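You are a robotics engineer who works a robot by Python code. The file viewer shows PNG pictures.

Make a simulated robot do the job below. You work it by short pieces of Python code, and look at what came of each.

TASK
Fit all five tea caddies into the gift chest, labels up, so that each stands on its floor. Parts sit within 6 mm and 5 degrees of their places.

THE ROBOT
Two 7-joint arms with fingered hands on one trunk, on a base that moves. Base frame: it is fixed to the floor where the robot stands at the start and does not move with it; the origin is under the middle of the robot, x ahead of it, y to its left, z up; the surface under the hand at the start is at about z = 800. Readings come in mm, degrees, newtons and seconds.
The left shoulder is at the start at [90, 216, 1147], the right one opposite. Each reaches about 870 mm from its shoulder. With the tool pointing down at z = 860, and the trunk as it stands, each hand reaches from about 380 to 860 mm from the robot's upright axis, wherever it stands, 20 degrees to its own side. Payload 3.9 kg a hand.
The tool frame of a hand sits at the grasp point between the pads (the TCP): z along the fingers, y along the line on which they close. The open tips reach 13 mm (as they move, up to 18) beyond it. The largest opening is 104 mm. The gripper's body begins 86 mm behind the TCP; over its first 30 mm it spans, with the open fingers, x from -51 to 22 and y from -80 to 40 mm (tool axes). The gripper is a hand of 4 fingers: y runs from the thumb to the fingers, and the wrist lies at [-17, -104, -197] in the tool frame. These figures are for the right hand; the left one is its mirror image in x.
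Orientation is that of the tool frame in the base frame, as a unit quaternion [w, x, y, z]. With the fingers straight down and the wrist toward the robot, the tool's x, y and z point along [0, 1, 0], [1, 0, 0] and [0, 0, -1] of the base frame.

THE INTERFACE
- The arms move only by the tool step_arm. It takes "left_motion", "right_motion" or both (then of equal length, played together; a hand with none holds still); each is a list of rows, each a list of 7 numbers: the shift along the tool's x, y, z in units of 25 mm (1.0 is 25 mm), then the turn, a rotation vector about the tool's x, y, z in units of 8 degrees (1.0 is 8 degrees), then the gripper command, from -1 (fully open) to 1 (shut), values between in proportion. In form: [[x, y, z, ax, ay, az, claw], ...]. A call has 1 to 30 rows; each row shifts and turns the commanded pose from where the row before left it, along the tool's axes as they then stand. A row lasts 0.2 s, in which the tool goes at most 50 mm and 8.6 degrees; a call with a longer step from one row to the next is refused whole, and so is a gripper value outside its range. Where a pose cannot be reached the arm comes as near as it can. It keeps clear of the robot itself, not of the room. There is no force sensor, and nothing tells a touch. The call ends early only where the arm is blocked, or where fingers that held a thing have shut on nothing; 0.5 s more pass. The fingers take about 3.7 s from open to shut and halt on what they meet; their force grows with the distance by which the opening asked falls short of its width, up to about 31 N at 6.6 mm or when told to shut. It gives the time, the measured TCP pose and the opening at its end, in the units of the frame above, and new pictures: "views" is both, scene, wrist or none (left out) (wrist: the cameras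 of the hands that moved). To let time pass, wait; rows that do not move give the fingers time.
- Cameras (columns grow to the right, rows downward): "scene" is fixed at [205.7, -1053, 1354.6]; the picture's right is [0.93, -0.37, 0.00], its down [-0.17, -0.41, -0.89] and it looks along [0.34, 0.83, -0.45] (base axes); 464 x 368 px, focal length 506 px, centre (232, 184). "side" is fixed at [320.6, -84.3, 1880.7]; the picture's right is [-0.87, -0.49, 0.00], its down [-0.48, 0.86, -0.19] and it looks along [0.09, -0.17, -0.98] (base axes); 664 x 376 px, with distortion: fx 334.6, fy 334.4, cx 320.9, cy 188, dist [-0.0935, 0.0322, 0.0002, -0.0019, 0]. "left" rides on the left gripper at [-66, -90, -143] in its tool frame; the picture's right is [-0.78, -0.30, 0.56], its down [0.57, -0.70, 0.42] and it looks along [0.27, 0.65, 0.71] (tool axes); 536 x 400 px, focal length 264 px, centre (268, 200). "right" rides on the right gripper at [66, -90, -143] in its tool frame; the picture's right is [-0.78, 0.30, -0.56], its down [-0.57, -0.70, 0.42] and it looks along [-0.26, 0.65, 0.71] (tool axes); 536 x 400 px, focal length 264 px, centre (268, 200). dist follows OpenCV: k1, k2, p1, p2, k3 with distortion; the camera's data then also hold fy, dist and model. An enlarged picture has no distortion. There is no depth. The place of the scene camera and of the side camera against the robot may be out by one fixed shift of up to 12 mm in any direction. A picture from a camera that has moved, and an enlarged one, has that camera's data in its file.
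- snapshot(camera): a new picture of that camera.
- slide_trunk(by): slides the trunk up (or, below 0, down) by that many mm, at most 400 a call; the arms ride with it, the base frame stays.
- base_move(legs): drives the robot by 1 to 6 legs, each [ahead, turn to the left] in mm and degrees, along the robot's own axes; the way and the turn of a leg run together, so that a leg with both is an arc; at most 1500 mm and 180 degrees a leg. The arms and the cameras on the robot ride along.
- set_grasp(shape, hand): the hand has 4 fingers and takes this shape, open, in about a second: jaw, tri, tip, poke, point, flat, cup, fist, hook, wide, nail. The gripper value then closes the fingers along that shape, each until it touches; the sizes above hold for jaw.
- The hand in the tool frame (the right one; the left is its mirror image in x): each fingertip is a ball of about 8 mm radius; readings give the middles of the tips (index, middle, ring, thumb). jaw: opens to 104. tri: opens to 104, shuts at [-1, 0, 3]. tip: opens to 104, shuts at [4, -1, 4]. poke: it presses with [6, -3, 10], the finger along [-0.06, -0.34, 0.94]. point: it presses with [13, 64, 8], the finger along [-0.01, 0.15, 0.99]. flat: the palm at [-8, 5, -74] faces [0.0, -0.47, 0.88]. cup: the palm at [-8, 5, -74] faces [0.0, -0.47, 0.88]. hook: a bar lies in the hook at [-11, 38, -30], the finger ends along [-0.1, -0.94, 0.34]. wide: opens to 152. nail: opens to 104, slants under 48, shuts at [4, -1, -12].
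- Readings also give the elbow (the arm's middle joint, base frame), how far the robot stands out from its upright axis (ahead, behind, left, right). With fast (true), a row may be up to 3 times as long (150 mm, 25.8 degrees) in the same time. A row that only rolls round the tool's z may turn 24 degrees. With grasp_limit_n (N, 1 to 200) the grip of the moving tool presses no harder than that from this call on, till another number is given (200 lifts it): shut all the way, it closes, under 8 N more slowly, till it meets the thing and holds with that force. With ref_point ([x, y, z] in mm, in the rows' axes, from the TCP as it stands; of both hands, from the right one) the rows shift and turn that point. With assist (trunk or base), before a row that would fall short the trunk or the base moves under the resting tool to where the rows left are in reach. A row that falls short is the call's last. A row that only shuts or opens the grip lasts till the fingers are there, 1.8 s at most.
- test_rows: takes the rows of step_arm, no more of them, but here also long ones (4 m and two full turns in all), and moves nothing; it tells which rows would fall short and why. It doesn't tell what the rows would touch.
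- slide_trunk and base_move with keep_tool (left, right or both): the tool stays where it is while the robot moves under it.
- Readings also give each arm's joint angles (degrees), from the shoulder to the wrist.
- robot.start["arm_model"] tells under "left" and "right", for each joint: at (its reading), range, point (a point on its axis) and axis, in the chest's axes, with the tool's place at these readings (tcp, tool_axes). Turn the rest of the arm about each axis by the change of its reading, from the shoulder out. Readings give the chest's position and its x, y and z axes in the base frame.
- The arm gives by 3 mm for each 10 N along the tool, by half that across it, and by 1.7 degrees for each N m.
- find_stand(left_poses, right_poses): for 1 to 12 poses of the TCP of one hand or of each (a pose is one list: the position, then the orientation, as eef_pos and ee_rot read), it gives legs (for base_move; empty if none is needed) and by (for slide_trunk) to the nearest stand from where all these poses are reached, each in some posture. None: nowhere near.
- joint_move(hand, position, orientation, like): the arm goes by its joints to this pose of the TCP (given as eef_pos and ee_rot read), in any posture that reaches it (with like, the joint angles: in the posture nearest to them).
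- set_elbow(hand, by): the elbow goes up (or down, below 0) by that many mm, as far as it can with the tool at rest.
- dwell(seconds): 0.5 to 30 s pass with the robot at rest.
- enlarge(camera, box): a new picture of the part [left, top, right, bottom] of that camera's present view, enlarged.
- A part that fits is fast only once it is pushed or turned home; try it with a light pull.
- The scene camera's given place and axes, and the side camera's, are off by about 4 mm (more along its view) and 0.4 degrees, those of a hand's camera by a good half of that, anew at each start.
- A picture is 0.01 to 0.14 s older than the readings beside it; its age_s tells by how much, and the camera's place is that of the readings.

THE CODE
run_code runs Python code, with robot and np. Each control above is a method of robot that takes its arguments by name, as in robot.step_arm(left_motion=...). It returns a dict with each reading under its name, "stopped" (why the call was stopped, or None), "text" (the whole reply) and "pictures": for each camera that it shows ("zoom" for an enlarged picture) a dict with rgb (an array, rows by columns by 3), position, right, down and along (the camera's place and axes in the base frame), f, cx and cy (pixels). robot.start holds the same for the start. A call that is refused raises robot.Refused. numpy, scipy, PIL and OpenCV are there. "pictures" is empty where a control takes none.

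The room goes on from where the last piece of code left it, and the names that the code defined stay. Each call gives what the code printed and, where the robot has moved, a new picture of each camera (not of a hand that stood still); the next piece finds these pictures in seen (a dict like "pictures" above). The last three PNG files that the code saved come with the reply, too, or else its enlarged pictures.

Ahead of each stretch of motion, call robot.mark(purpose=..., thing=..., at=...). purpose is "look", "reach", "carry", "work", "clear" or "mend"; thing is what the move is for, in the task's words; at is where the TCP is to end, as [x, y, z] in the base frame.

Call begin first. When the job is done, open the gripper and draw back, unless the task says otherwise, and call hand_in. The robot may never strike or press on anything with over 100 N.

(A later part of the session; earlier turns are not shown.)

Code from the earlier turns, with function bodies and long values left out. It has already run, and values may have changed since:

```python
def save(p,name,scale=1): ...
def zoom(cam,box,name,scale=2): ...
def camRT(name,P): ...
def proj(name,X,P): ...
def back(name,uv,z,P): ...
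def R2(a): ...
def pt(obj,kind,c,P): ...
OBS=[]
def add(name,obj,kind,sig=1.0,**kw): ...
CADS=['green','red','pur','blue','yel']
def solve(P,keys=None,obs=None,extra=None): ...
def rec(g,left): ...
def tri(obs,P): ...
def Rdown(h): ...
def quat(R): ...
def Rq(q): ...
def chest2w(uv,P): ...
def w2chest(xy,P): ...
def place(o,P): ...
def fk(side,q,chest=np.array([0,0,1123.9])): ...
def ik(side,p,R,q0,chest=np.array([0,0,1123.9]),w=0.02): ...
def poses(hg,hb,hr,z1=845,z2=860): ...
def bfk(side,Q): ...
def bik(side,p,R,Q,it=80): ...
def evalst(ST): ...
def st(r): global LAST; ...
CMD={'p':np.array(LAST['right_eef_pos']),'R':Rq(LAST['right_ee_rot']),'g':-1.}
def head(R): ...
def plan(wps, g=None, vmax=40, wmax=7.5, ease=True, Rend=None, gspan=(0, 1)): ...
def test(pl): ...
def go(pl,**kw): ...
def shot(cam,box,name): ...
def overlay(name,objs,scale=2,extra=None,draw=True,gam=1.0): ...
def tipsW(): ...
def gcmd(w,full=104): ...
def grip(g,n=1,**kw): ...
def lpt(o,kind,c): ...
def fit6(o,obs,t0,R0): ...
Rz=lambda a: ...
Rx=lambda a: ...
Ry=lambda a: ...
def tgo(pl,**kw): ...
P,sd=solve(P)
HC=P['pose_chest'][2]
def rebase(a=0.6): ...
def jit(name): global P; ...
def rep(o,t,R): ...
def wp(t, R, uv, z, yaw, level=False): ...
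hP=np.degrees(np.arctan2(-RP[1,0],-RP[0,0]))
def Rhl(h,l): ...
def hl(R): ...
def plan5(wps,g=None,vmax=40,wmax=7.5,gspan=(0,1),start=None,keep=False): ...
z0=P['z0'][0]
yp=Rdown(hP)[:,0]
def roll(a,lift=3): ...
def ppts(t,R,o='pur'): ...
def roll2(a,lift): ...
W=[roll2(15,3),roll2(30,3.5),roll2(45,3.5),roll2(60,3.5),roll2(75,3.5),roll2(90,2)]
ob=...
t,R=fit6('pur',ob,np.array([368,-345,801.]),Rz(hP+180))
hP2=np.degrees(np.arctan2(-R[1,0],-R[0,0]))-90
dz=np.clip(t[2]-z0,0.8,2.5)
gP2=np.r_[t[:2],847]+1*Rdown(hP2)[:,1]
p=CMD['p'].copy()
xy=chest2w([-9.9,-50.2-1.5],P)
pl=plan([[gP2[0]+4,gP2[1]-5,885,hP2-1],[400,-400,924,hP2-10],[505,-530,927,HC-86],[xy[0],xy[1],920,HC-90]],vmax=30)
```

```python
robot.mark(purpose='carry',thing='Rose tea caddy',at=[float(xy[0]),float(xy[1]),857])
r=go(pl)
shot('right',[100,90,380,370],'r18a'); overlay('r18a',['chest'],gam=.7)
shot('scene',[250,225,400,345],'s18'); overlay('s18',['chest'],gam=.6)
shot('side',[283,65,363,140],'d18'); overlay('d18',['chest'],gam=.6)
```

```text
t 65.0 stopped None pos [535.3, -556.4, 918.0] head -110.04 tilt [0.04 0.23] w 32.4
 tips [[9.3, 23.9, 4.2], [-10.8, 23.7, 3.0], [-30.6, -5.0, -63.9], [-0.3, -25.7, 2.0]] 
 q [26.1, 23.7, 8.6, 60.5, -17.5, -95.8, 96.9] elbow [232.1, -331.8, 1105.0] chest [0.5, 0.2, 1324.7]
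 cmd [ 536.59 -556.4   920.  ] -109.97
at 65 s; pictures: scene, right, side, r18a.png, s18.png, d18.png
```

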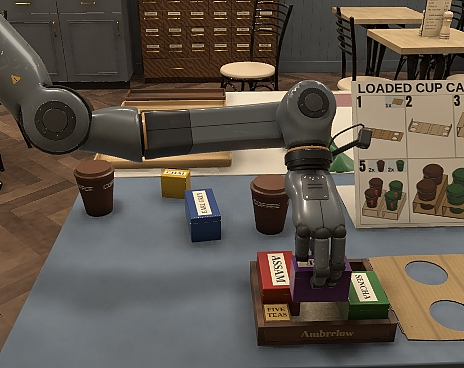

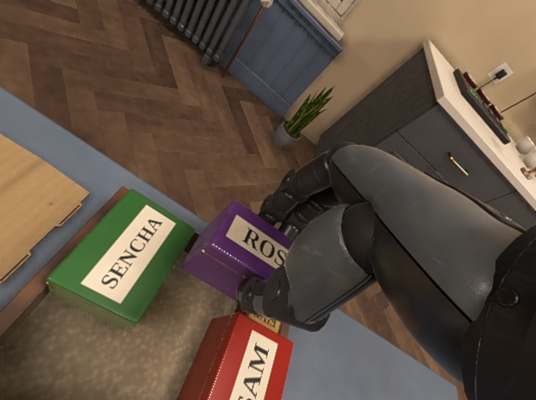

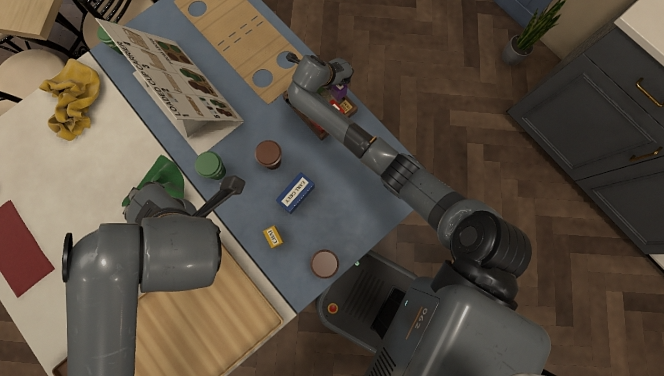

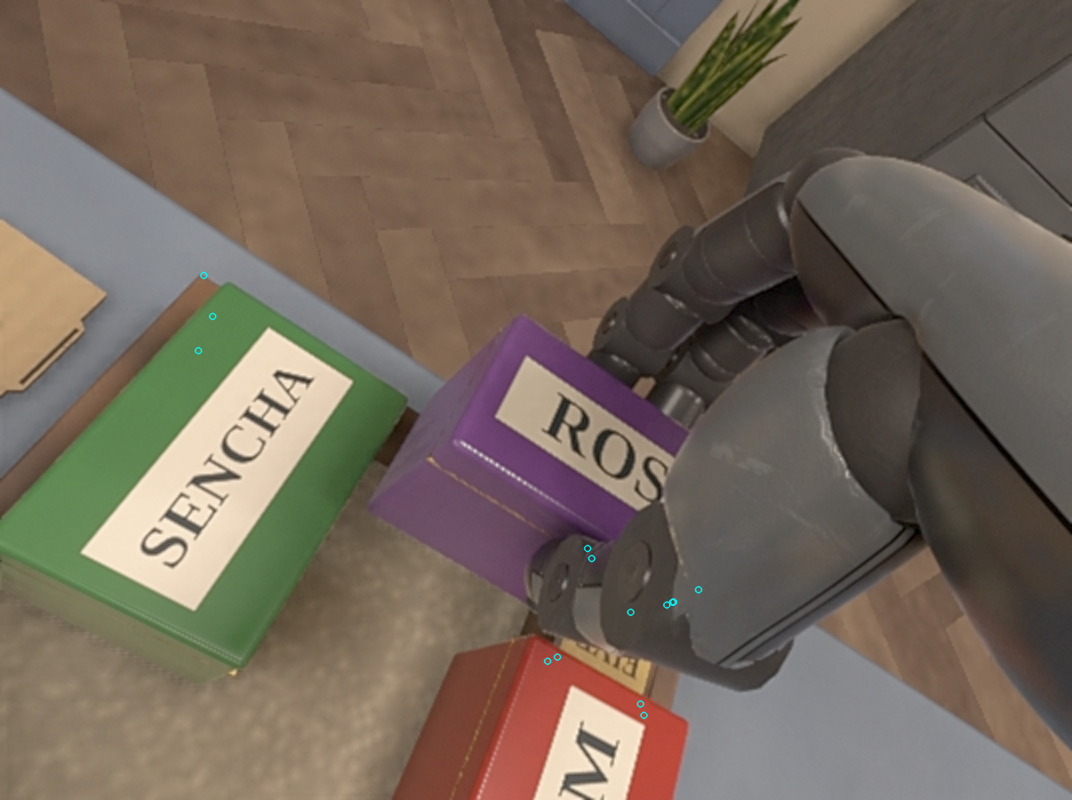

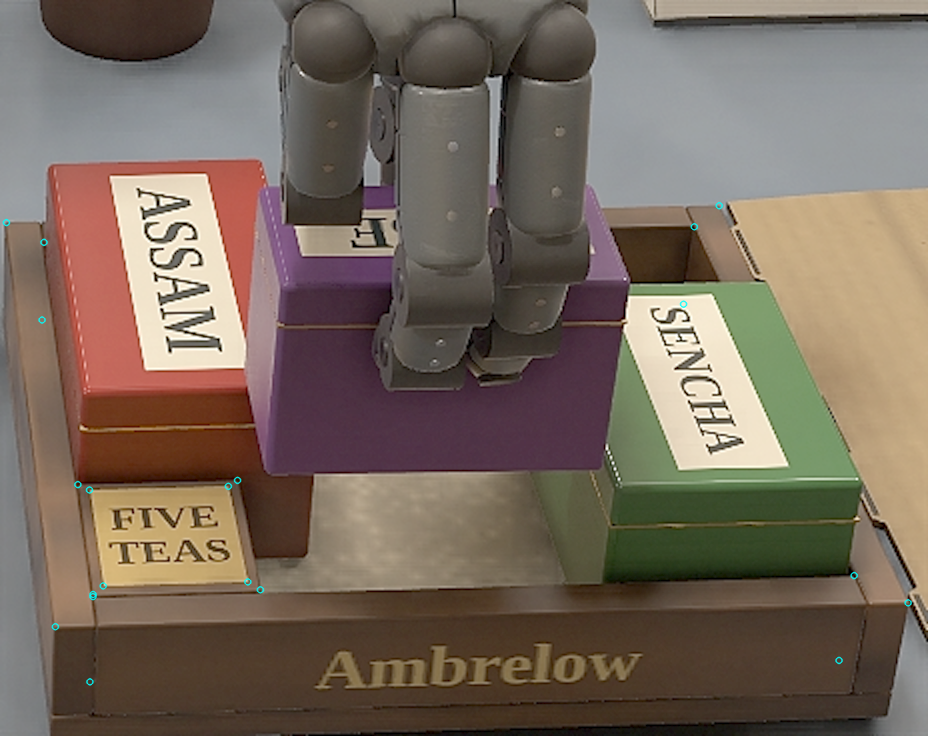

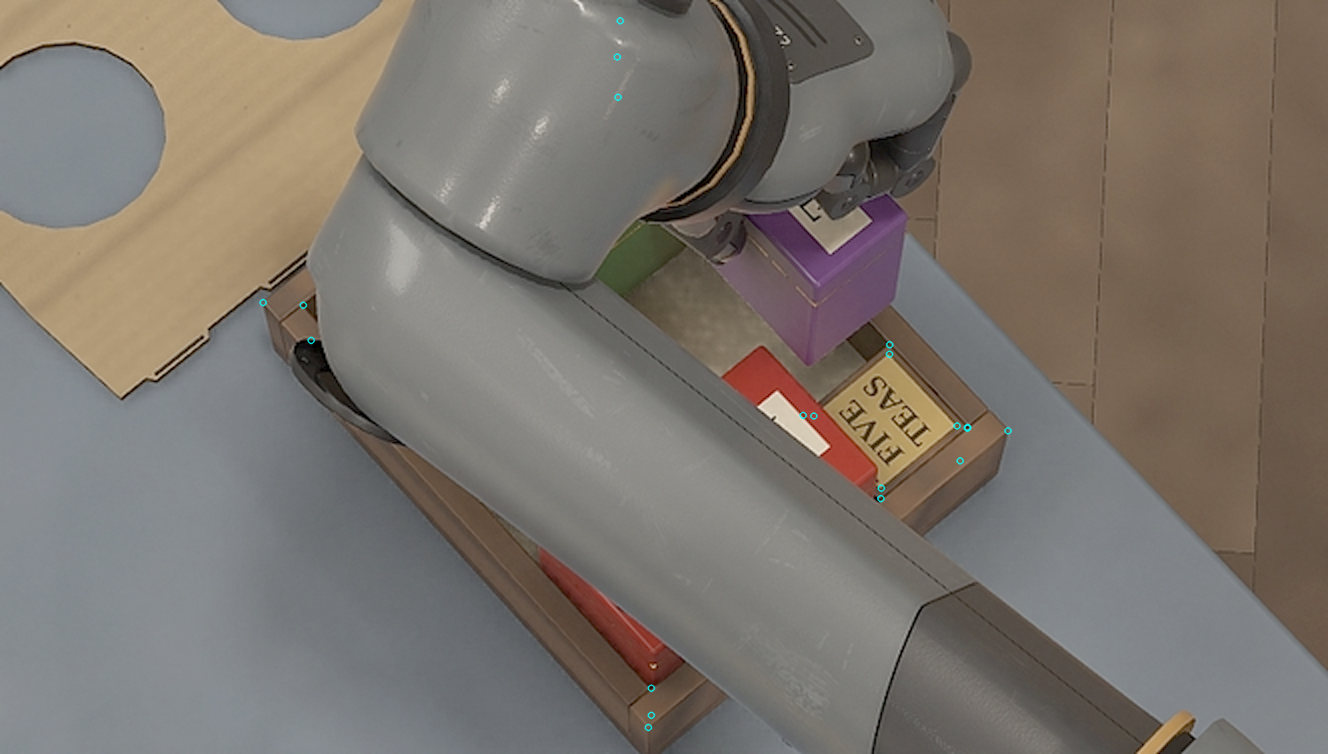

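```python
P['pose_green1']=np.r_[chest2w([60.5,-30.7],P),HC-90]; P['pose_red1']=np.r_[chest2w([-60.4,19.7],P),HC-90]
add('s9g','green1','lab',BL=(396,220),TL=(525,217),TR=(623,434),BR=(482,438)); add('s9g','green1','seam',BR=(397,510),TR=(711,501),BL=(304,251))
add('s18','green1','lab',TL=(711,294),TR=(788,466),BR=(678,469)); add('s18','green1','seam',BR=(609,526),TR=(859,520))
add('d12','green1','lab',TL=(352,30),BL=(412,96)); add('d12','green1','seam',BL=(435,170),TL=(300,26))
add('r18a','green1','lab',TL=(81,552),TR=(270,328),BR=(353,382),BL=(194,610)); add('r18a','green1','seam',1.5,BL=(234,674))
add('s18','red1','lab',BL=(109,176),TL=(206,173),BR=(145,370)); add('s18','red1','seam',BR=(79,428)); add('s18','red1','bot',2,TR=(306,555)); add('s18','red1','top',2,BL=(48,164),TL=(261,159))
add('d18','red1','lab',TR=(777,391),BR=(830,446)); add('d18','red1','seam',BL=(653,666)); add('d18','red1','top',2,TR=(762,346))
add('r18a','red1','lab',TR=(570,686),BR=(645,724)); add('r18a','red1','top',2.5,BR=(688,721)); add('r18a','red1','bot',2.5,TR=(454,655)); add('r18a','chest','out',BR=(202,276))
P,sd=solve(P); HC=P['pose_chest'][2]
for k in ['z0','H','dim_chest','pose_chest','cam_right']+['dim_'+o for o in CADS]: print(k,P[k])
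def rep1(o): rep(o[:-1],np.r_[P['pose_'+o][:2],P['z0']+P['dim_chest'][6]],Rz(P['pose_'+o][2]))
rep1('green1'); rep1('red1')
ob=[('s18','lab','TR',(301,256)),('s18','lab','TL',(595,253)),('s18','seam','TR',(277,327)),('s18','seam','TL',(627,323)),('s18','bot','TR',(267,474)),('s18','bot','TL',(602,469)),('s18','top','BR',(261,186)),
('d18','lab','BR',(830,254)),('d18','lab','TR',(872,221)),('d18','seam','BR',(815,305)),('d18','bot','BR',(809,364)),('d18','top','TR',(907,211)),
('r18a','lab','TL',(526,356)),('r18a','lab','BL',(495,416)),('r18a','seam','BL',(428,458)),('r18a','bot','BL',(367,508)),('r18a','top','TL',(521,314))]
t,R=fit6('pur',ob,np.array([536,-555,872.]),Rz(HC-180)); rep('pur',t,R)
```

```text
rms 0.5844577102682418 max 2.617174241259382
z0 [799.74]
H [54.47 43.2 ]
dim_chest [180.65 140.7    9.71  39.44  39.04  37.87  11.07  38.54]
pose_chest [ 564.09 -511.13  -19.97]
cam_right [-0.05 -2.36 -1.62  0.01  0.   -0.08]
dim_green [78.47 58.49 66.51 26.06]
dim_red [98.26 58.68 83.06 26.03]
dim_pur [78.6  38.54 66.5  17.1 ]
dim_blue [118.14  58.37 100.16  26.08]
dim_yel [58.63 38.62 49.69 17.29]
green bottom centre uv [ 60.25 -30.24] z 810.8 yaw -90.22 top leans (u,v) deg [0. 0.]
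  h0 u 30.9..89.6 v -69.6..9.1 z 810.8..810.8
  h54 u 30.9..89.6 v -69.6..9.1 z 865.3..865.3
  in tool [ 71.9  -21.81 107.22]
red bottom centre uv [-60.74  19.94] z 810.8 yaw -89.80 top leans (u,v) deg [0. 0.]
  h0 u -90.2..-31.2 v -29.3..69.2 z 810.8..810.8
  h54 u -90.2..-31.2 v -29.3..69.2 z 865.3..865.3
  in tool [-49.15 -71.85 107.51]
fit rms 0.37
pur bottom centre uv [-11.93 -51.27] z 871.9 yaw 179.52 top leans (u,v) deg [ 0.63 -0.86]
  h0 u -51.4..27.5 v -70.9..-31.7 z 871.2..872.7
  h54 u -50.8..28.1 v -71.7..-32.5 z 925.7..927.1
  in tool [-0.29 -0.93 46.08]
at 65 s; pictures: none, as the robot has not moved
```

```python
w1,Rn=wp(t,R,[-10.0,-49.9],868,180,True); w2,Rn=wp(t,R,[-10.0,-49.8],843,180,True)
r=tgo(plan([w1,w2],vmax=8,Rend=Rn))
shot('right',[60,130,340,400],'r19a'); overlay('r19a',['green1','red1'],gam=.7)
shot('scene',[250,235,400,350],'s19'); overlay('s19',['green1','red1'],gam=.6)
shot('side',[303,70,370,127],'d19'); overlay('d19',['chest'],gam=.6)
```

```text
6 every row is in reach
right fingertips at the last pose, as now bent (base frame): [[540.0, -579.0, 886.0], [521.0, -573.0, 887.0], [512.0, -538.0, 954.0], [548.0, -529.0, 888.0]]
t 66.7 stopped None pos [538.6, -553.8, 890.4] head -109.34 tilt [ 0.56 -0.79] w 32.4
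 tips [[9.3, 23.9, 4.2], [-10.8, 23.7, 3.0], [-30.6, -5.0, -63.9], [-0.3, -25.7, 2.0]] 
 q [26.3, 22.8, 7.0, 55.9, -18.3, -91.2, 99.9] elbow [233.3, -325.6, 1104.0] chest [0.4, 0.1, 1324.7]
 cmd [ 538.66 -554.85  891.09] -109.49
at 67 s; pictures: scene, right, side, r19a.png, s19.png, d19.png
```

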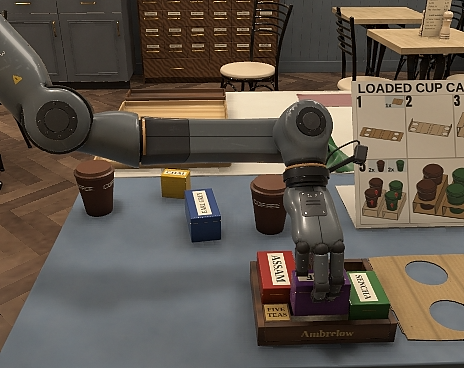

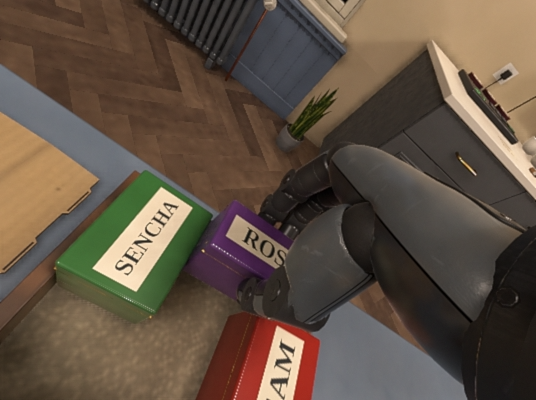

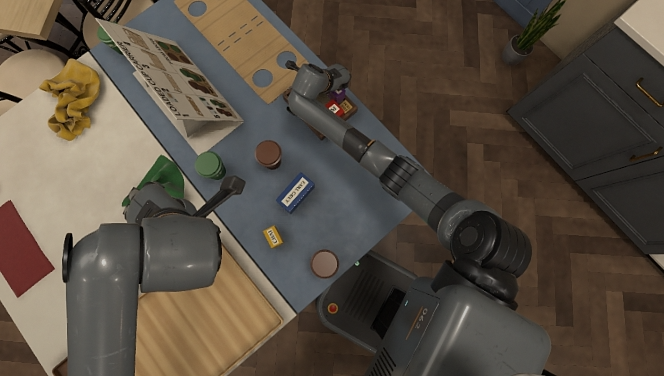

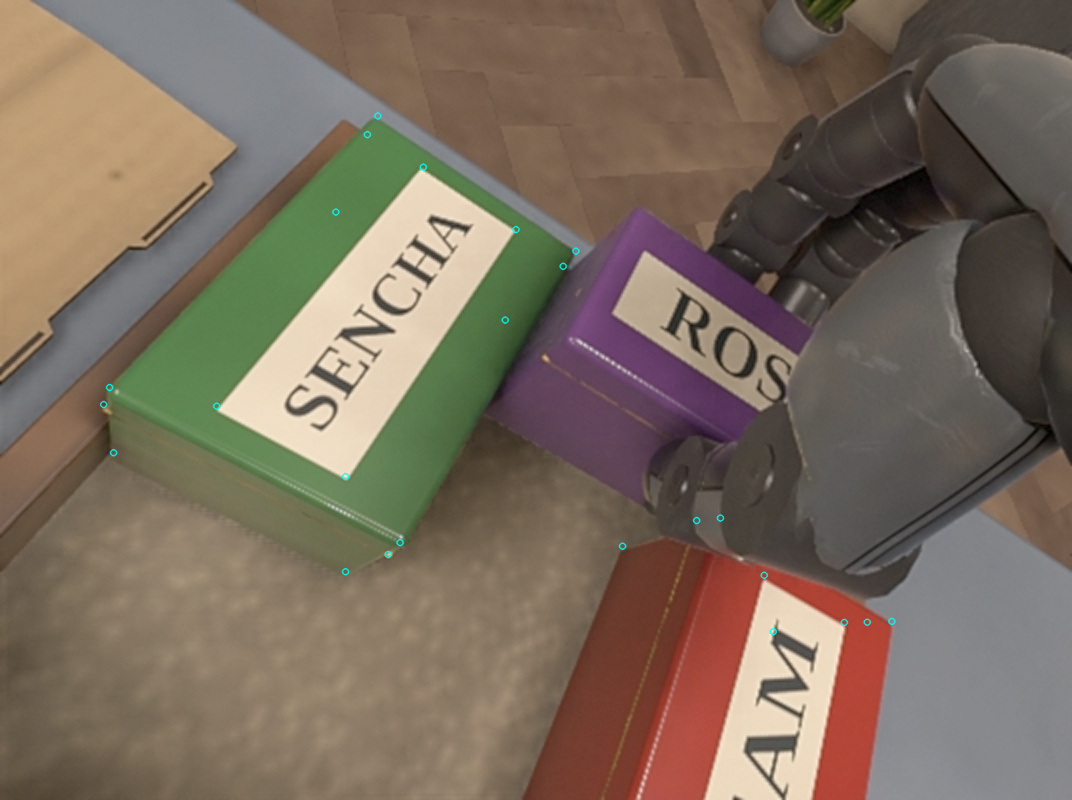

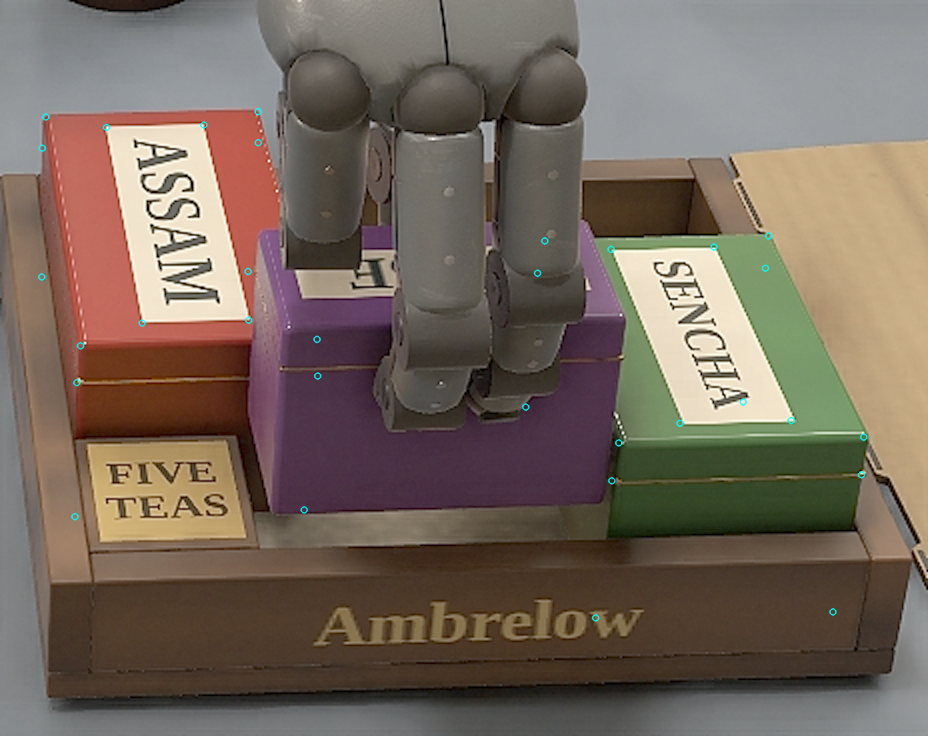

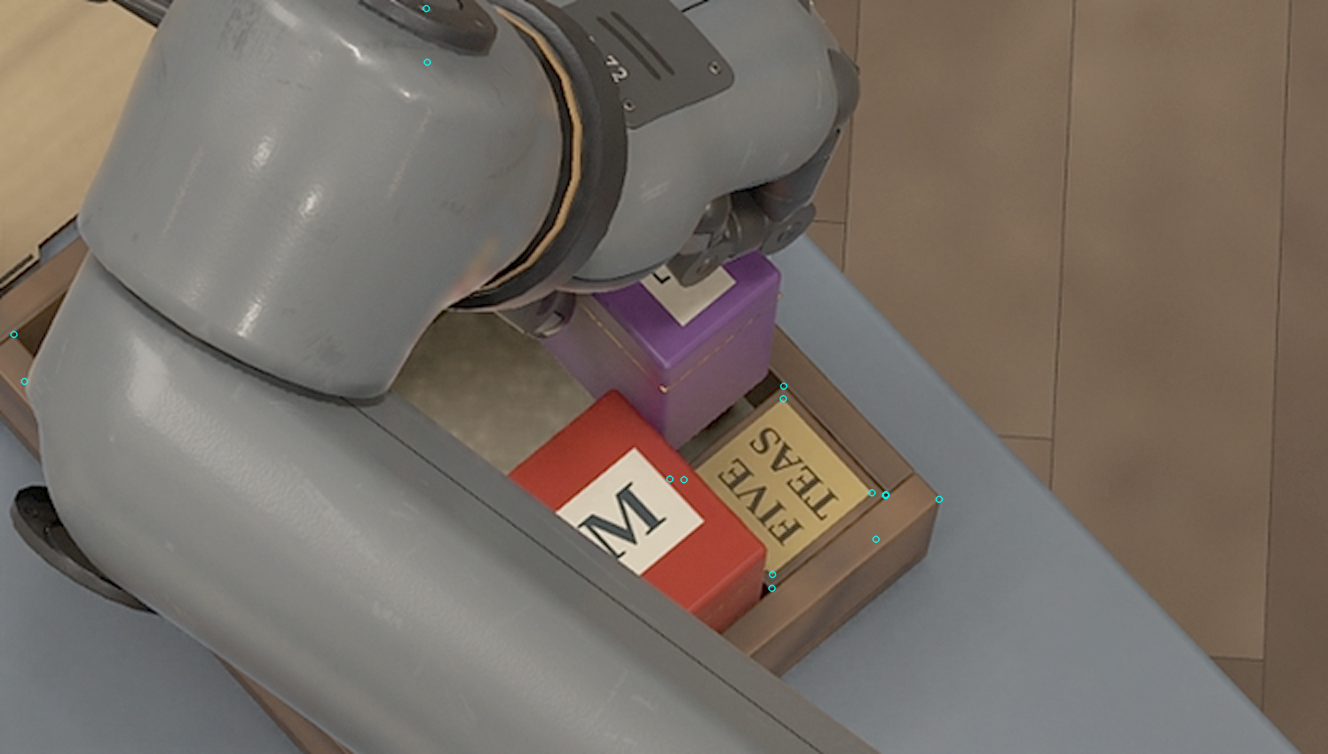

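```python
add('r19a','green1','lab',TL=(218,409),TR=(423,170),BR=(516,232),BL=(347,479)); add('r19a','red1','lab',TR=(764,579),BR=(845,625)); jit('r19a')
ob=[('s19','lab','TR',(304,299)),('s19','lab','TL',(592,290)),('s19','seam','TR',(279,369)),('s19','seam','TL',(625,358)),('s19','bot','TR',(269,515)),('s19','bot','TL',(601,502)),('s19','top','BR',(261,229)),
('d19','lab','BR',(684,325)),('d19','lab','TR',(736,282)),('d19','seam','BR',(664,391)),('d19','seam','TR',(781,296)),
('r19a','lab','TL',(644,251)),('r19a','lab','BL',(612,314)),('r19a','seam','BL',(543,357)),('r19a','top','TL',(638,207))]
t,R=fit6('pur',ob,t,R); rep('pur',t,R)
```

```text
rms 0.4732803453976885 max 1.068545487393635
jit_630.4_1032.9 [ 0.25 -0.35  0.25 -0.03 -0.    0.03]
fit rms 0.49
pur bottom centre uv [ -8.78 -47.7 ] z 844.4 yaw -179.58 top leans (u,v) deg [-0.09 -0.26]
  h0 u -48.2..30.7 v -67.3..-28.1 z 844.2..844.5
  h54 u -48.3..30.6 v -67.5..-28.4 z 898.7..899.0
  in tool [-0.02 -1.56 46.01]
at 67 s; pictures: none, as the robot has not moved
```

```python
w1,Rn=wp(t,R,[-9.7,-49.2],840,-180); w2,Rn=wp(t,R,[-9.9,-49.6],829,-180); w3,Rn=wp(t,R,[-10.0,-50.4],812,-180)
r=tgo(plan([w1,w2,w3],vmax=8,Rend=Rn))
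shot('right',[60,130,340,400],'r20a'); overlay('r20a',['green1','red1'],gam=.7)
shot('scene',[250,235,400,350],'s20'); overlay('s20',['green1','red1'],gam=.6)
shot('side',[303,70,370,127],'d20'); overlay('d20',['chest'],gam=.6)
```

```text
6 every row is in reach
right fingertips at the last pose, as now bent (base frame): [[537.0, -581.0, 854.0], [519.0, -575.0, 855.0], [510.0, -540.0, 921.0], [546.0, -531.0, 855.0]]
t 68.3 stopped None pos [537.0, -555.6, 858.1] head -109.93 tilt [ 0.47 -0.66] w 31.4
 tips [[9.3, 23.9, 4.2], [-10.8, 23.7, 3.0], [-30.1, -3.2, -63.6], [1.0, -25.7, 2.9]] 
 q [27.2, 22.5, 6.2, 49.2, -18.1, -86.3, 102.8] elbow [240.0, -321.2, 1102.8] chest [0.5, 0.4, 1324.7]
 cmd [ 536.59 -556.96  858.71] -109.91
at 68 s; pictures: scene, right, side, r20a.png, s20.png, d20.png
```

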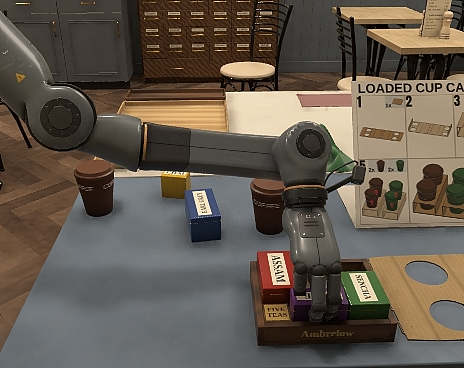

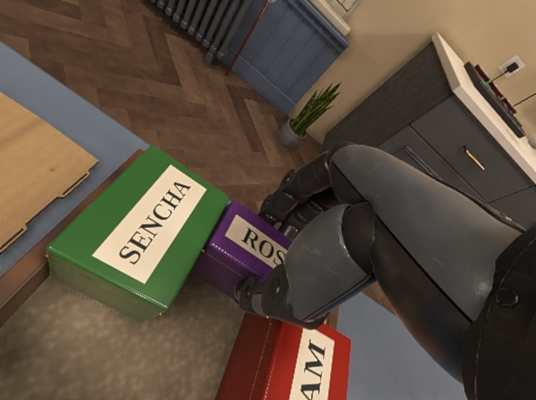

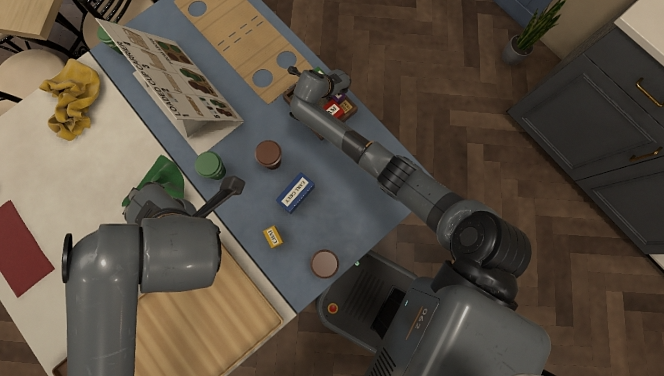

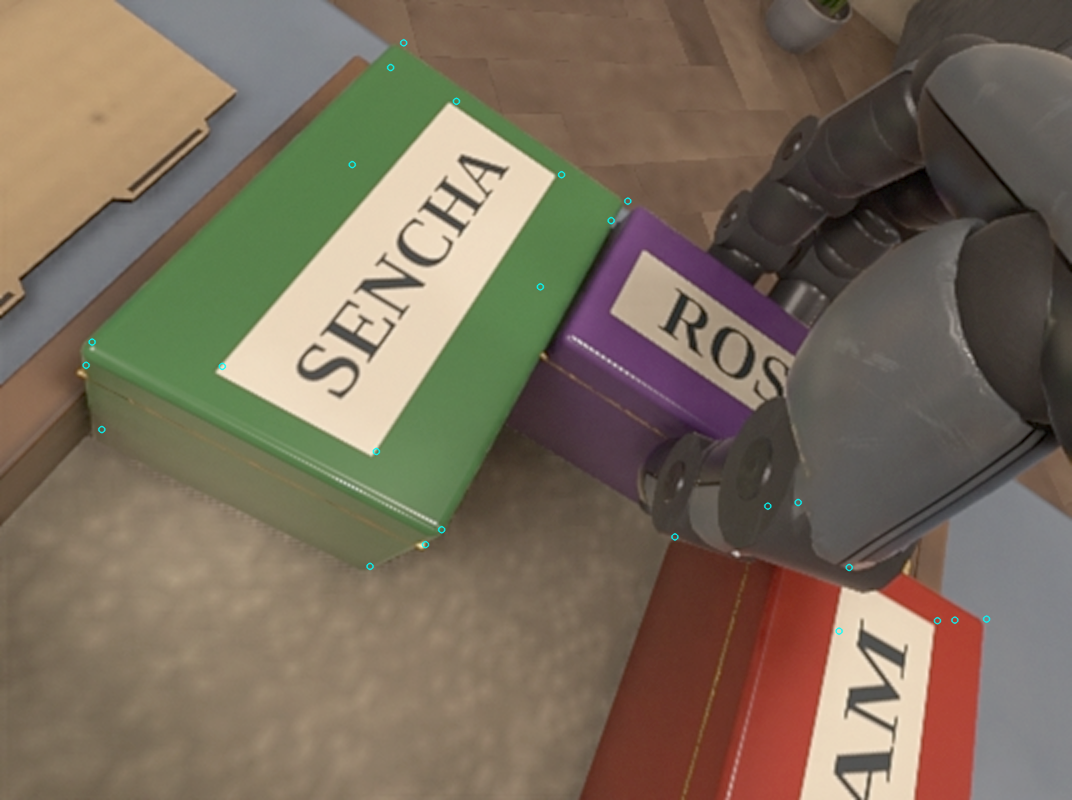

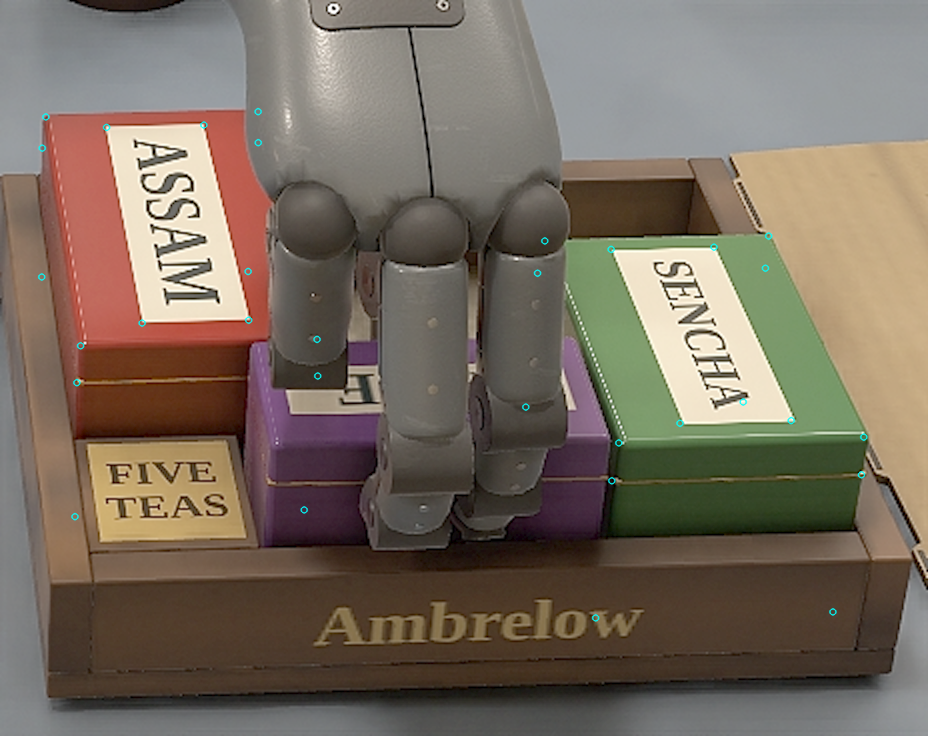

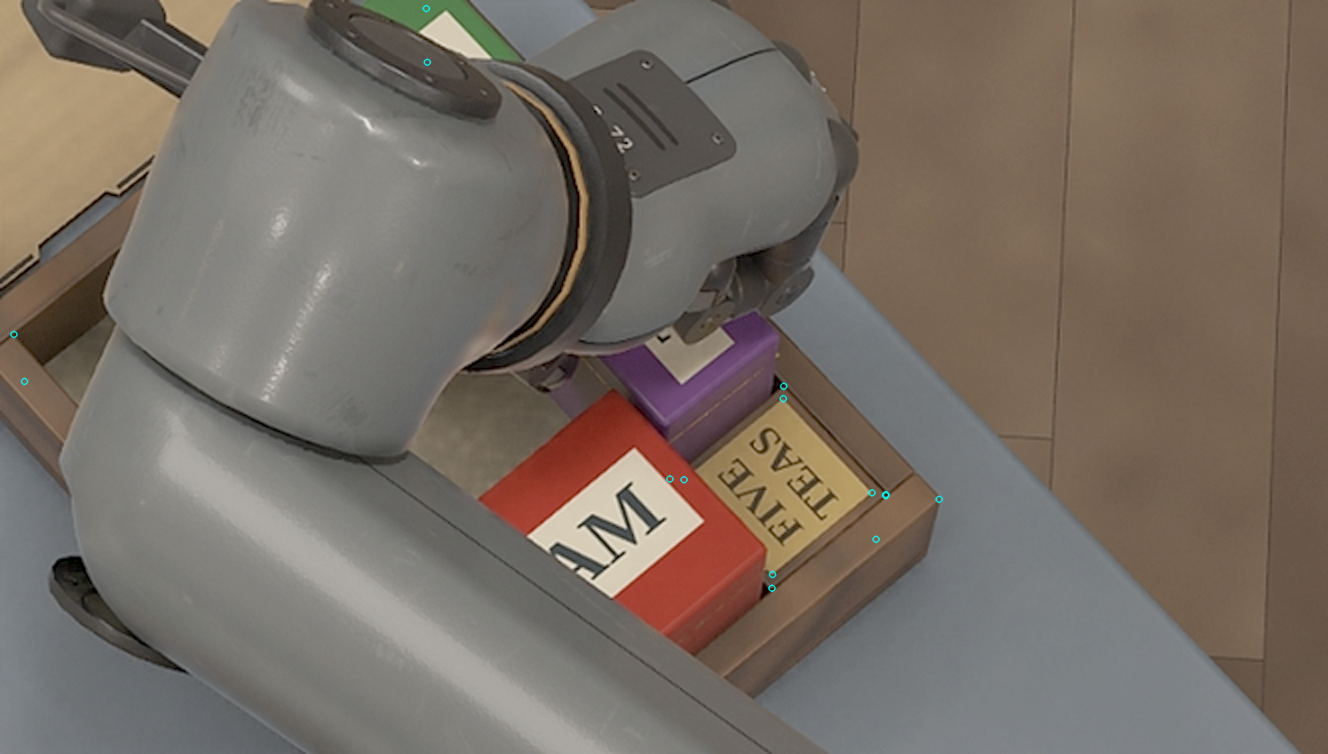

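```python
add('r20a','green1','lab',TL=(215,372),TR=(450,102),BR=(556,177),BL=(372,456)); add('r20a','red1','lab',BR=(935,625)); jit('r20a')
ob=[('s20','lab','TR',(290,415)),('s20','lab','TL',(577,410)),('s20','seam','TR',(267,483)),('s20','seam','TL',(608,477)),('s20','top','BR',(250,342)),('s20','top','BL',(573,335)),
('d20','lab','BR',(683,385)),('d20','lab','TR',(735,342)),('d20','seam','TR',(779,355)),
('r20a','lab','TL',(643,250)),('r20a','lab','BL',(610,313)),('r20a','seam','BL',(541,356)),('r20a','top','TL',(637,206))]
t,R=fit6('pur',ob,t,R); rep('pur',t,R)
p=CMD['p']; h=head(CMD['R']); dv=np.clip(-50.6-w2chest(t,P)[1],-1.2,0); d=R2(HC)@[0,dv]
r=go(plan([[p[0]+d[0],p[1]+d[1],p[2]-1.2,h]],vmax=8,Rend=CMD['R']))
robot.mark(purpose='clear',thing='Rose tea caddy',at=[float(p[0]),float(p[1]),900])
r=grip(gcmd(54))
hB=P['pose_blue'][2]-90
gB=np.r_[P['pose_blue'][:2],847]+16*Rdown(hB)[:,0]+1.5*Rdown(hB)[:,1]
robot.mark(purpose='reach',thing='Earl Grey tea caddy',at=[float(v) for v in gB])
p=CMD['p']; h=head(CMD['R'])
pl=plan([[p[0],p[1]+1,890,h],[520,-500,915,h+14],[484,-260,908,hB-12],[gB[0],gB[1],882,hB]],g=gcmd(78),gspan=(.2,.8))
r=tgo(pl)
```

```text
rms 0.8470532891939537 max 1.4585537209122872
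jit_629.6_1001.1 [-0.61 -0.76  0.1  -0.03  0.03 -0.05]
fit rms 0.5
pur bottom centre uv [ -9.59 -49.81] z 812.2 yaw 179.26 top leans (u,v) deg [-0.16 -0.24]
  h0 u -49.1..30.0 v -69.6..-30.0 z 812.0..812.4
  h54 u -49.3..29.8 v -69.8..-30.3 z 866.5..866.9
  in tool [ 0.16 -1.62 45.86]
t 68.8 stopped None pos [537.0, -557.4, 856.8] head -109.81 tilt [ 0.35 -0.64] w 31.4
 tips [[9.3, 23.9, 4.2], [-10.8, 23.7, 3.0], [-30.1, -3.2, -63.6], [1.0, -25.7, 2.9]] 
 q [27.2, 22.5, 6.2, 49.1, -18.1, -86.2, 102.9] elbow [240.0, -321.2, 1102.8] chest [0.5, 0.5, 1324.8]
 cmd [ 536.32 -557.71  857.51] -109.91
t 70.2 stopped None pos [536.8, -556.8, 856.9] head -109.93 tilt [ 0.31 -0.87] w 54.2
 tips [[10.2, 34.7, 4.2], [-11.1, 34.5, 4.2], [-29.2, -6.9, -54.6], [0.1, -35.7, 3.3]] 
 q [27.1, 22.5, 6.2, 49.1, -18.1, -86.2, 102.9] elbow [240.0, -321.2, 1102.8] chest [0.3, 0.4, 1324.7]
17 every row is in reach
right fingertips at the last pose, as now bent (base frame): [[519.0, -183.0, 878.0], [516.0, -203.0, 878.0], [471.0, -214.0, 937.0], [449.0, -179.0, 879.0]]
t 74.1 stopped None pos [483.2, -188.3, 880.3] head -11.36 tilt [ 0.07 -0.09] w 79.7
 tips [[11.2, 47.3, 4.3], [-11.3, 46.7, 3.9], [-30.1, -7.2, -53.6], [0.3, -48.3, 2.9]] 
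 q [-6.8, 22.0, -30.5, 112.3, -11.7, -69.0, 48.7] elbow [57.6, -315.1, 1050.4] chest [0.3, 0.6, 1324.3]
 cmd [ 484.1  -186.73  882.  ] -11.45
at 74 s; pictures: scene, right, side
```

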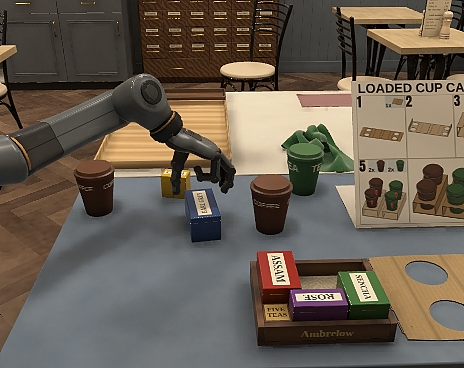

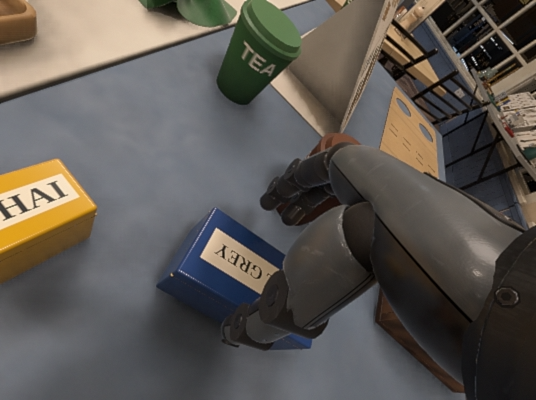

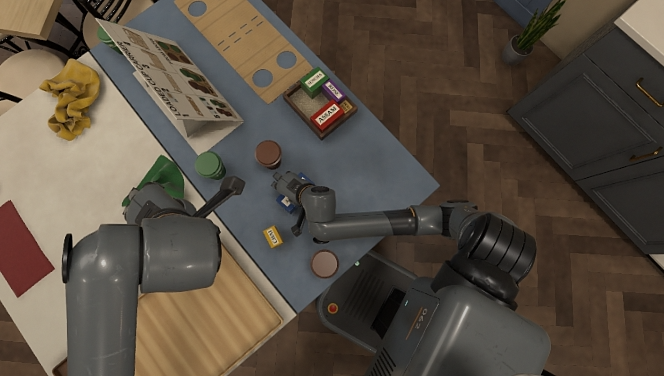

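```python
shot('right',[140,160,380,360],'r21a'); overlay('r21a',['blue'],extra=tipsW(),gam=.7)
shot('scene',[250,235,400,350],'s21'); overlay('s21',['green1','red1'],gam=.6)
shot('side',[280,62,362,142],'d21'); overlay('d21',['green1','red1'],gam=.6)
TP=[('Bpick',gB[:2],hB),('mid',np.array([490,-340]),20),('mid2',np.array([540,-440]),55),('B70',chest2w([14.3,42],P),70),('Y-33',P['pose_yel'][:2],-32.7),('Yput',place('yel',P),-20)]
ST=[(0,0,0,dz) for dz in(-25,0,25,50,75)]
M,QQ=evalst(ST); print([t[0] for t in TP])
for s,m in zip(ST,M): print(s,m.round(0))
print(QQ[:,2].round(0))
```

```text
['Bpick', 'mid', 'mid2', 'B70', 'Y-33', 'Yput']
(0, 0, 0, -25) [ 1. 13. 31. 14.  9. 36.]
(0, 0, 0, 0) [ 3. 13. 30. 13.  9. 35.]
(0, 0, 0, 25) [ 5. 14. 29. 12. 10. 34.]
(0, 0, 0, 50) [ 8. 15. 28. 10. 12. 33.]
(0, 0, 0, 75) [10. 16. 27.  8.  8. 32.]
[[ 19.  51. -31. 139.  23. -99.  66.]
 [ -5.  58.   9. 130.  61. -75.   9.]
 [ 15.  70.   1.  92.  98. -80. -47.]
 [ 45.  68. -25.  60. 106. -90. -74.]
 [ 96.  51. -98. 134.  62. -93. 138.]
 [  6.  61.   6. 103.  45. -75.  30.]]
at 74 s; pictures: r21a.png, s21.png, d21.png
```

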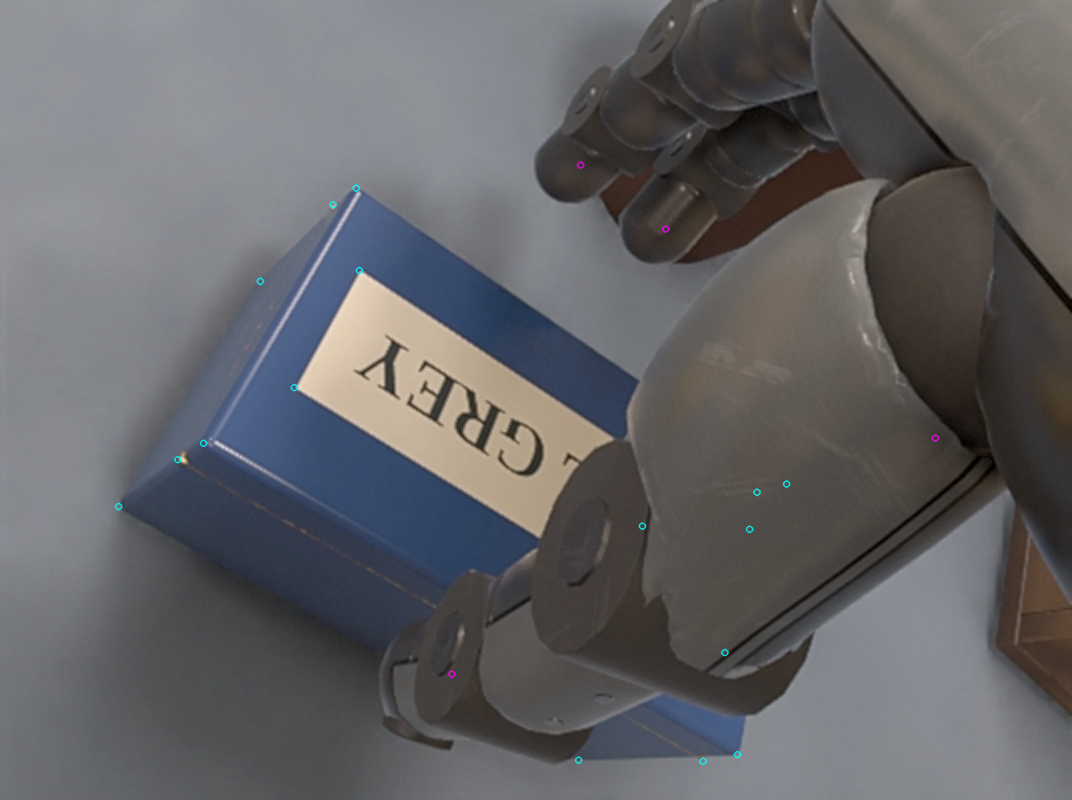

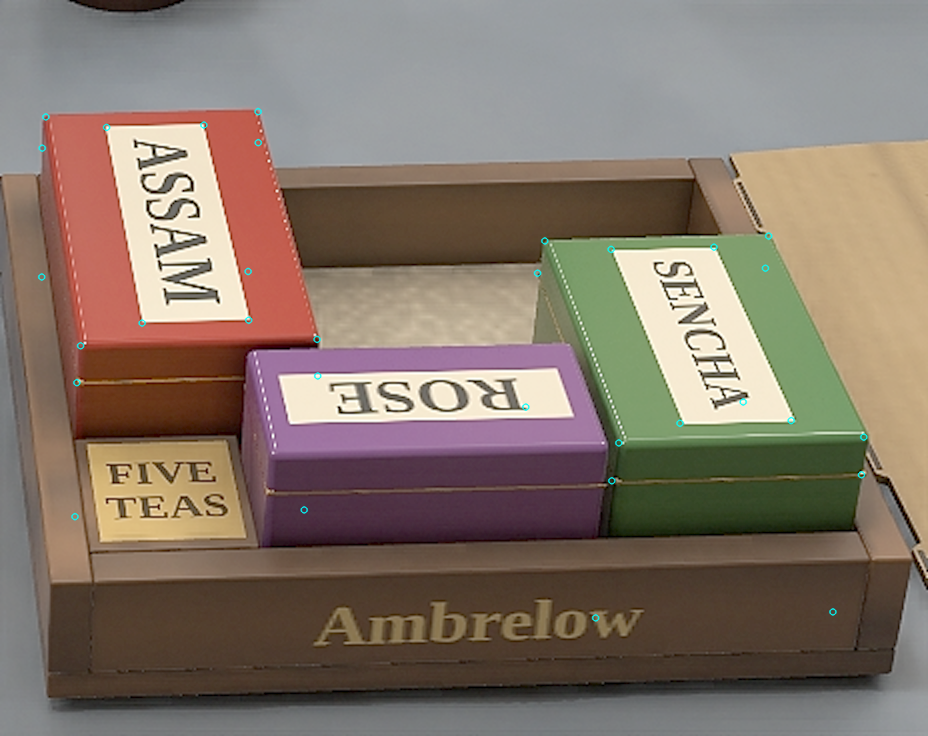

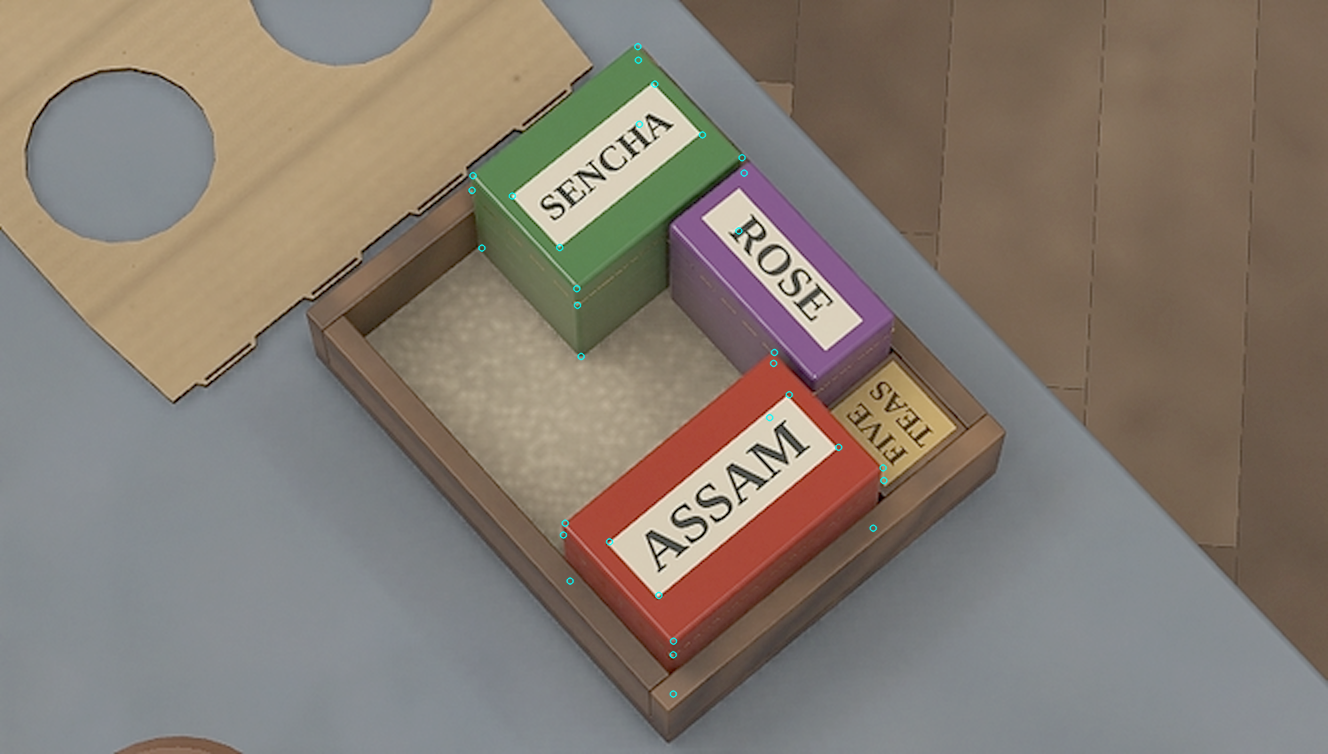

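```python
P['pose_pur1']=np.r_[chest2w([-10,-50.5],P),HC-180]
add('s21','pur1','lab',BR=(277,374),BL=(558,368),TL=(574,417),TR=(289,423)); add('s21','pur1','seam',TR=(265,491),TL=(606,484))
add('d21','pur1','lab',TL=(739,186),BL=(700,218),BR=(824,352),TR=(863,320))
P,_=solve(P,['pose_pur1'],[o for o in OBS if o[1]=='pur1']); rep1('pur1')
r=robot.slide_trunk(by=-165,keep_tool='right'); st(r)
r=robot.set_grasp(shape='jaw',hand='right'); st(r)
CMD.update(p=np.array(r['right_eef_pos']),R=Rq(r['right_ee_rot']),g=-1.)
pl=plan([[*gB,hB]],vmax=12,g=gcmd(78))
xyB=chest2w([29.6-16,39.7+2],P)
pl2=plan5([[gB[0],gB[1]-3,880,hB,0],[478,-270,922,hB+12,0],[510,-400,928,45,0],[xyB[0],xyB[1],921,HC+90,0]],start=pl,vmax=30)
print(len(pl['rows']),len(pl2['rows']),robot.test_rows(right_motion=pl['rows']+pl2['rows'])['text'])
```

```text
rms 1.0550203791359527 max 1.9699837877416826
pur bottom centre uv [-10.15 -50.92] z 810.8 yaw 179.48 top leans (u,v) deg [0. 0.]
  h0 u -49.6..29.3 v -70.5..-31.3 z 810.8..810.8
  h54 u -49.6..29.3 v -70.5..-31.3 z 865.3..865.3
  in tool [-349.31  125.12   70.12]
t 77.0 stopped None pos [482.1, -186.6, 882.6] head -11.45 tilt [0. 0.] w 79.7
 tips [[11.2, 47.3, 4.3], [-11.3, 46.7, 3.9], [-30.1, -7.2, -53.6], [0.3, -48.3, 2.9]] 
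 q [4.1, 21.9, -24.5, 131.8, -2.7, -97.5, 42.0] elbow [119.7, -320.1, 890.9] chest [0.4, 0.3, 1159.7]
t 77.9 stopped None pos [481.9, -187.8, 880.9] head -11.45 tilt [0. 0.] w 96.5
 tips [[11.8, 59.4, 3.3], [-11.0, 58.7, 4.1], [-33.5, 52.0, 1.1], [0.7, -60.1, 0.8]] 
 q [4.0, 21.9, -24.6, 131.8, -2.7, -97.4, 42.0] elbow [119.7, -320.1, 890.9] chest [0.3, 0.3, 1159.8]
5 16 every row is in reach
right fingertips at the last pose, as now bent (base frame): [[601.0, -416.0, 918.0], [623.0, -424.0, 917.0], [645.0, -432.0, 921.0], [572.0, -532.0, 919.0]]
at 79 s; pictures: scene, right, left, side
```

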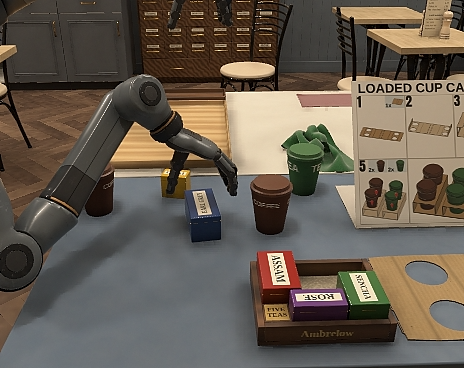

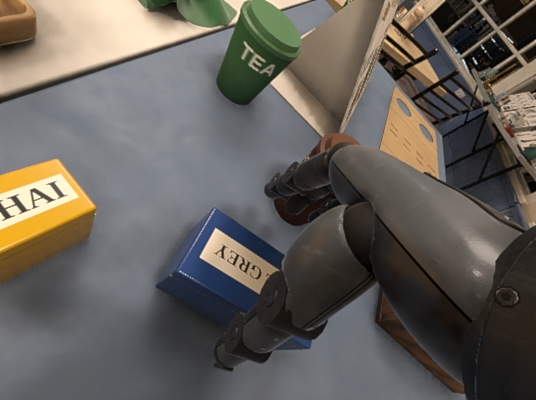

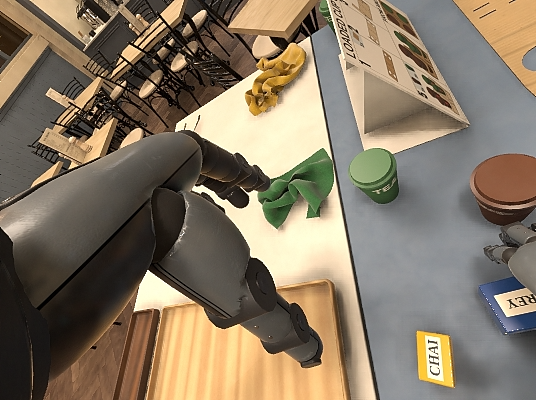

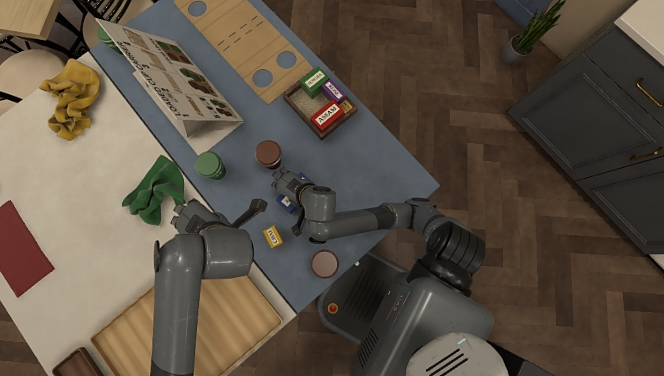

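```python
r=go(pl)
r=grip(1,grasp_limit_n=24)
shot('right',[140,160,380,360],'r22a'); overlay('r22a',['blue'],extra=tipsW(),gam=.7)
print(Rq(LAST['right_ee_rot']).T@(np.r_[P['pose_blue'][:2],z0]-LAST['right_eef_pos']))
```

```text
t 82.1 stopped None pos [483.9, -185.9, 847.4] head -11.45 tilt [0. 0.] w 79.1
 tips [[10.0, 45.2, 5.2], [-11.3, 47.3, 4.0], [-34.5, 47.2, -0.1], [1.1, -46.3, 3.8]] 
 q [0.9, 22.2, -26.1, 128.5, -4.7, -91.3, 43.1] elbow [101.0, -321.2, 887.0] chest [0.3, 0.3, 1159.8]
 cmd [ 484.1  -186.73  847.  ] -11.45
t 84.3 stopped None pos [483.9, -186.0, 847.0] head -11.45 tilt [0. 0.] w 53.3
 tips [[8.9, 27.0, 3.7], [-11.4, 28.2, 3.4], [-31.8, 29.2, -0.2], [-0.7, -42.4, 2.8]] 
 q [0.9, 22.2, -26.1, 128.5, -4.7, -91.3, 43.1] elbow [101.0, -321.2, 887.0] chest [0.5, 0.3, 1159.7]
[-16.68  -1.16  47.5 ]
at 84 s; pictures: scene, right, side, r22a.png
```

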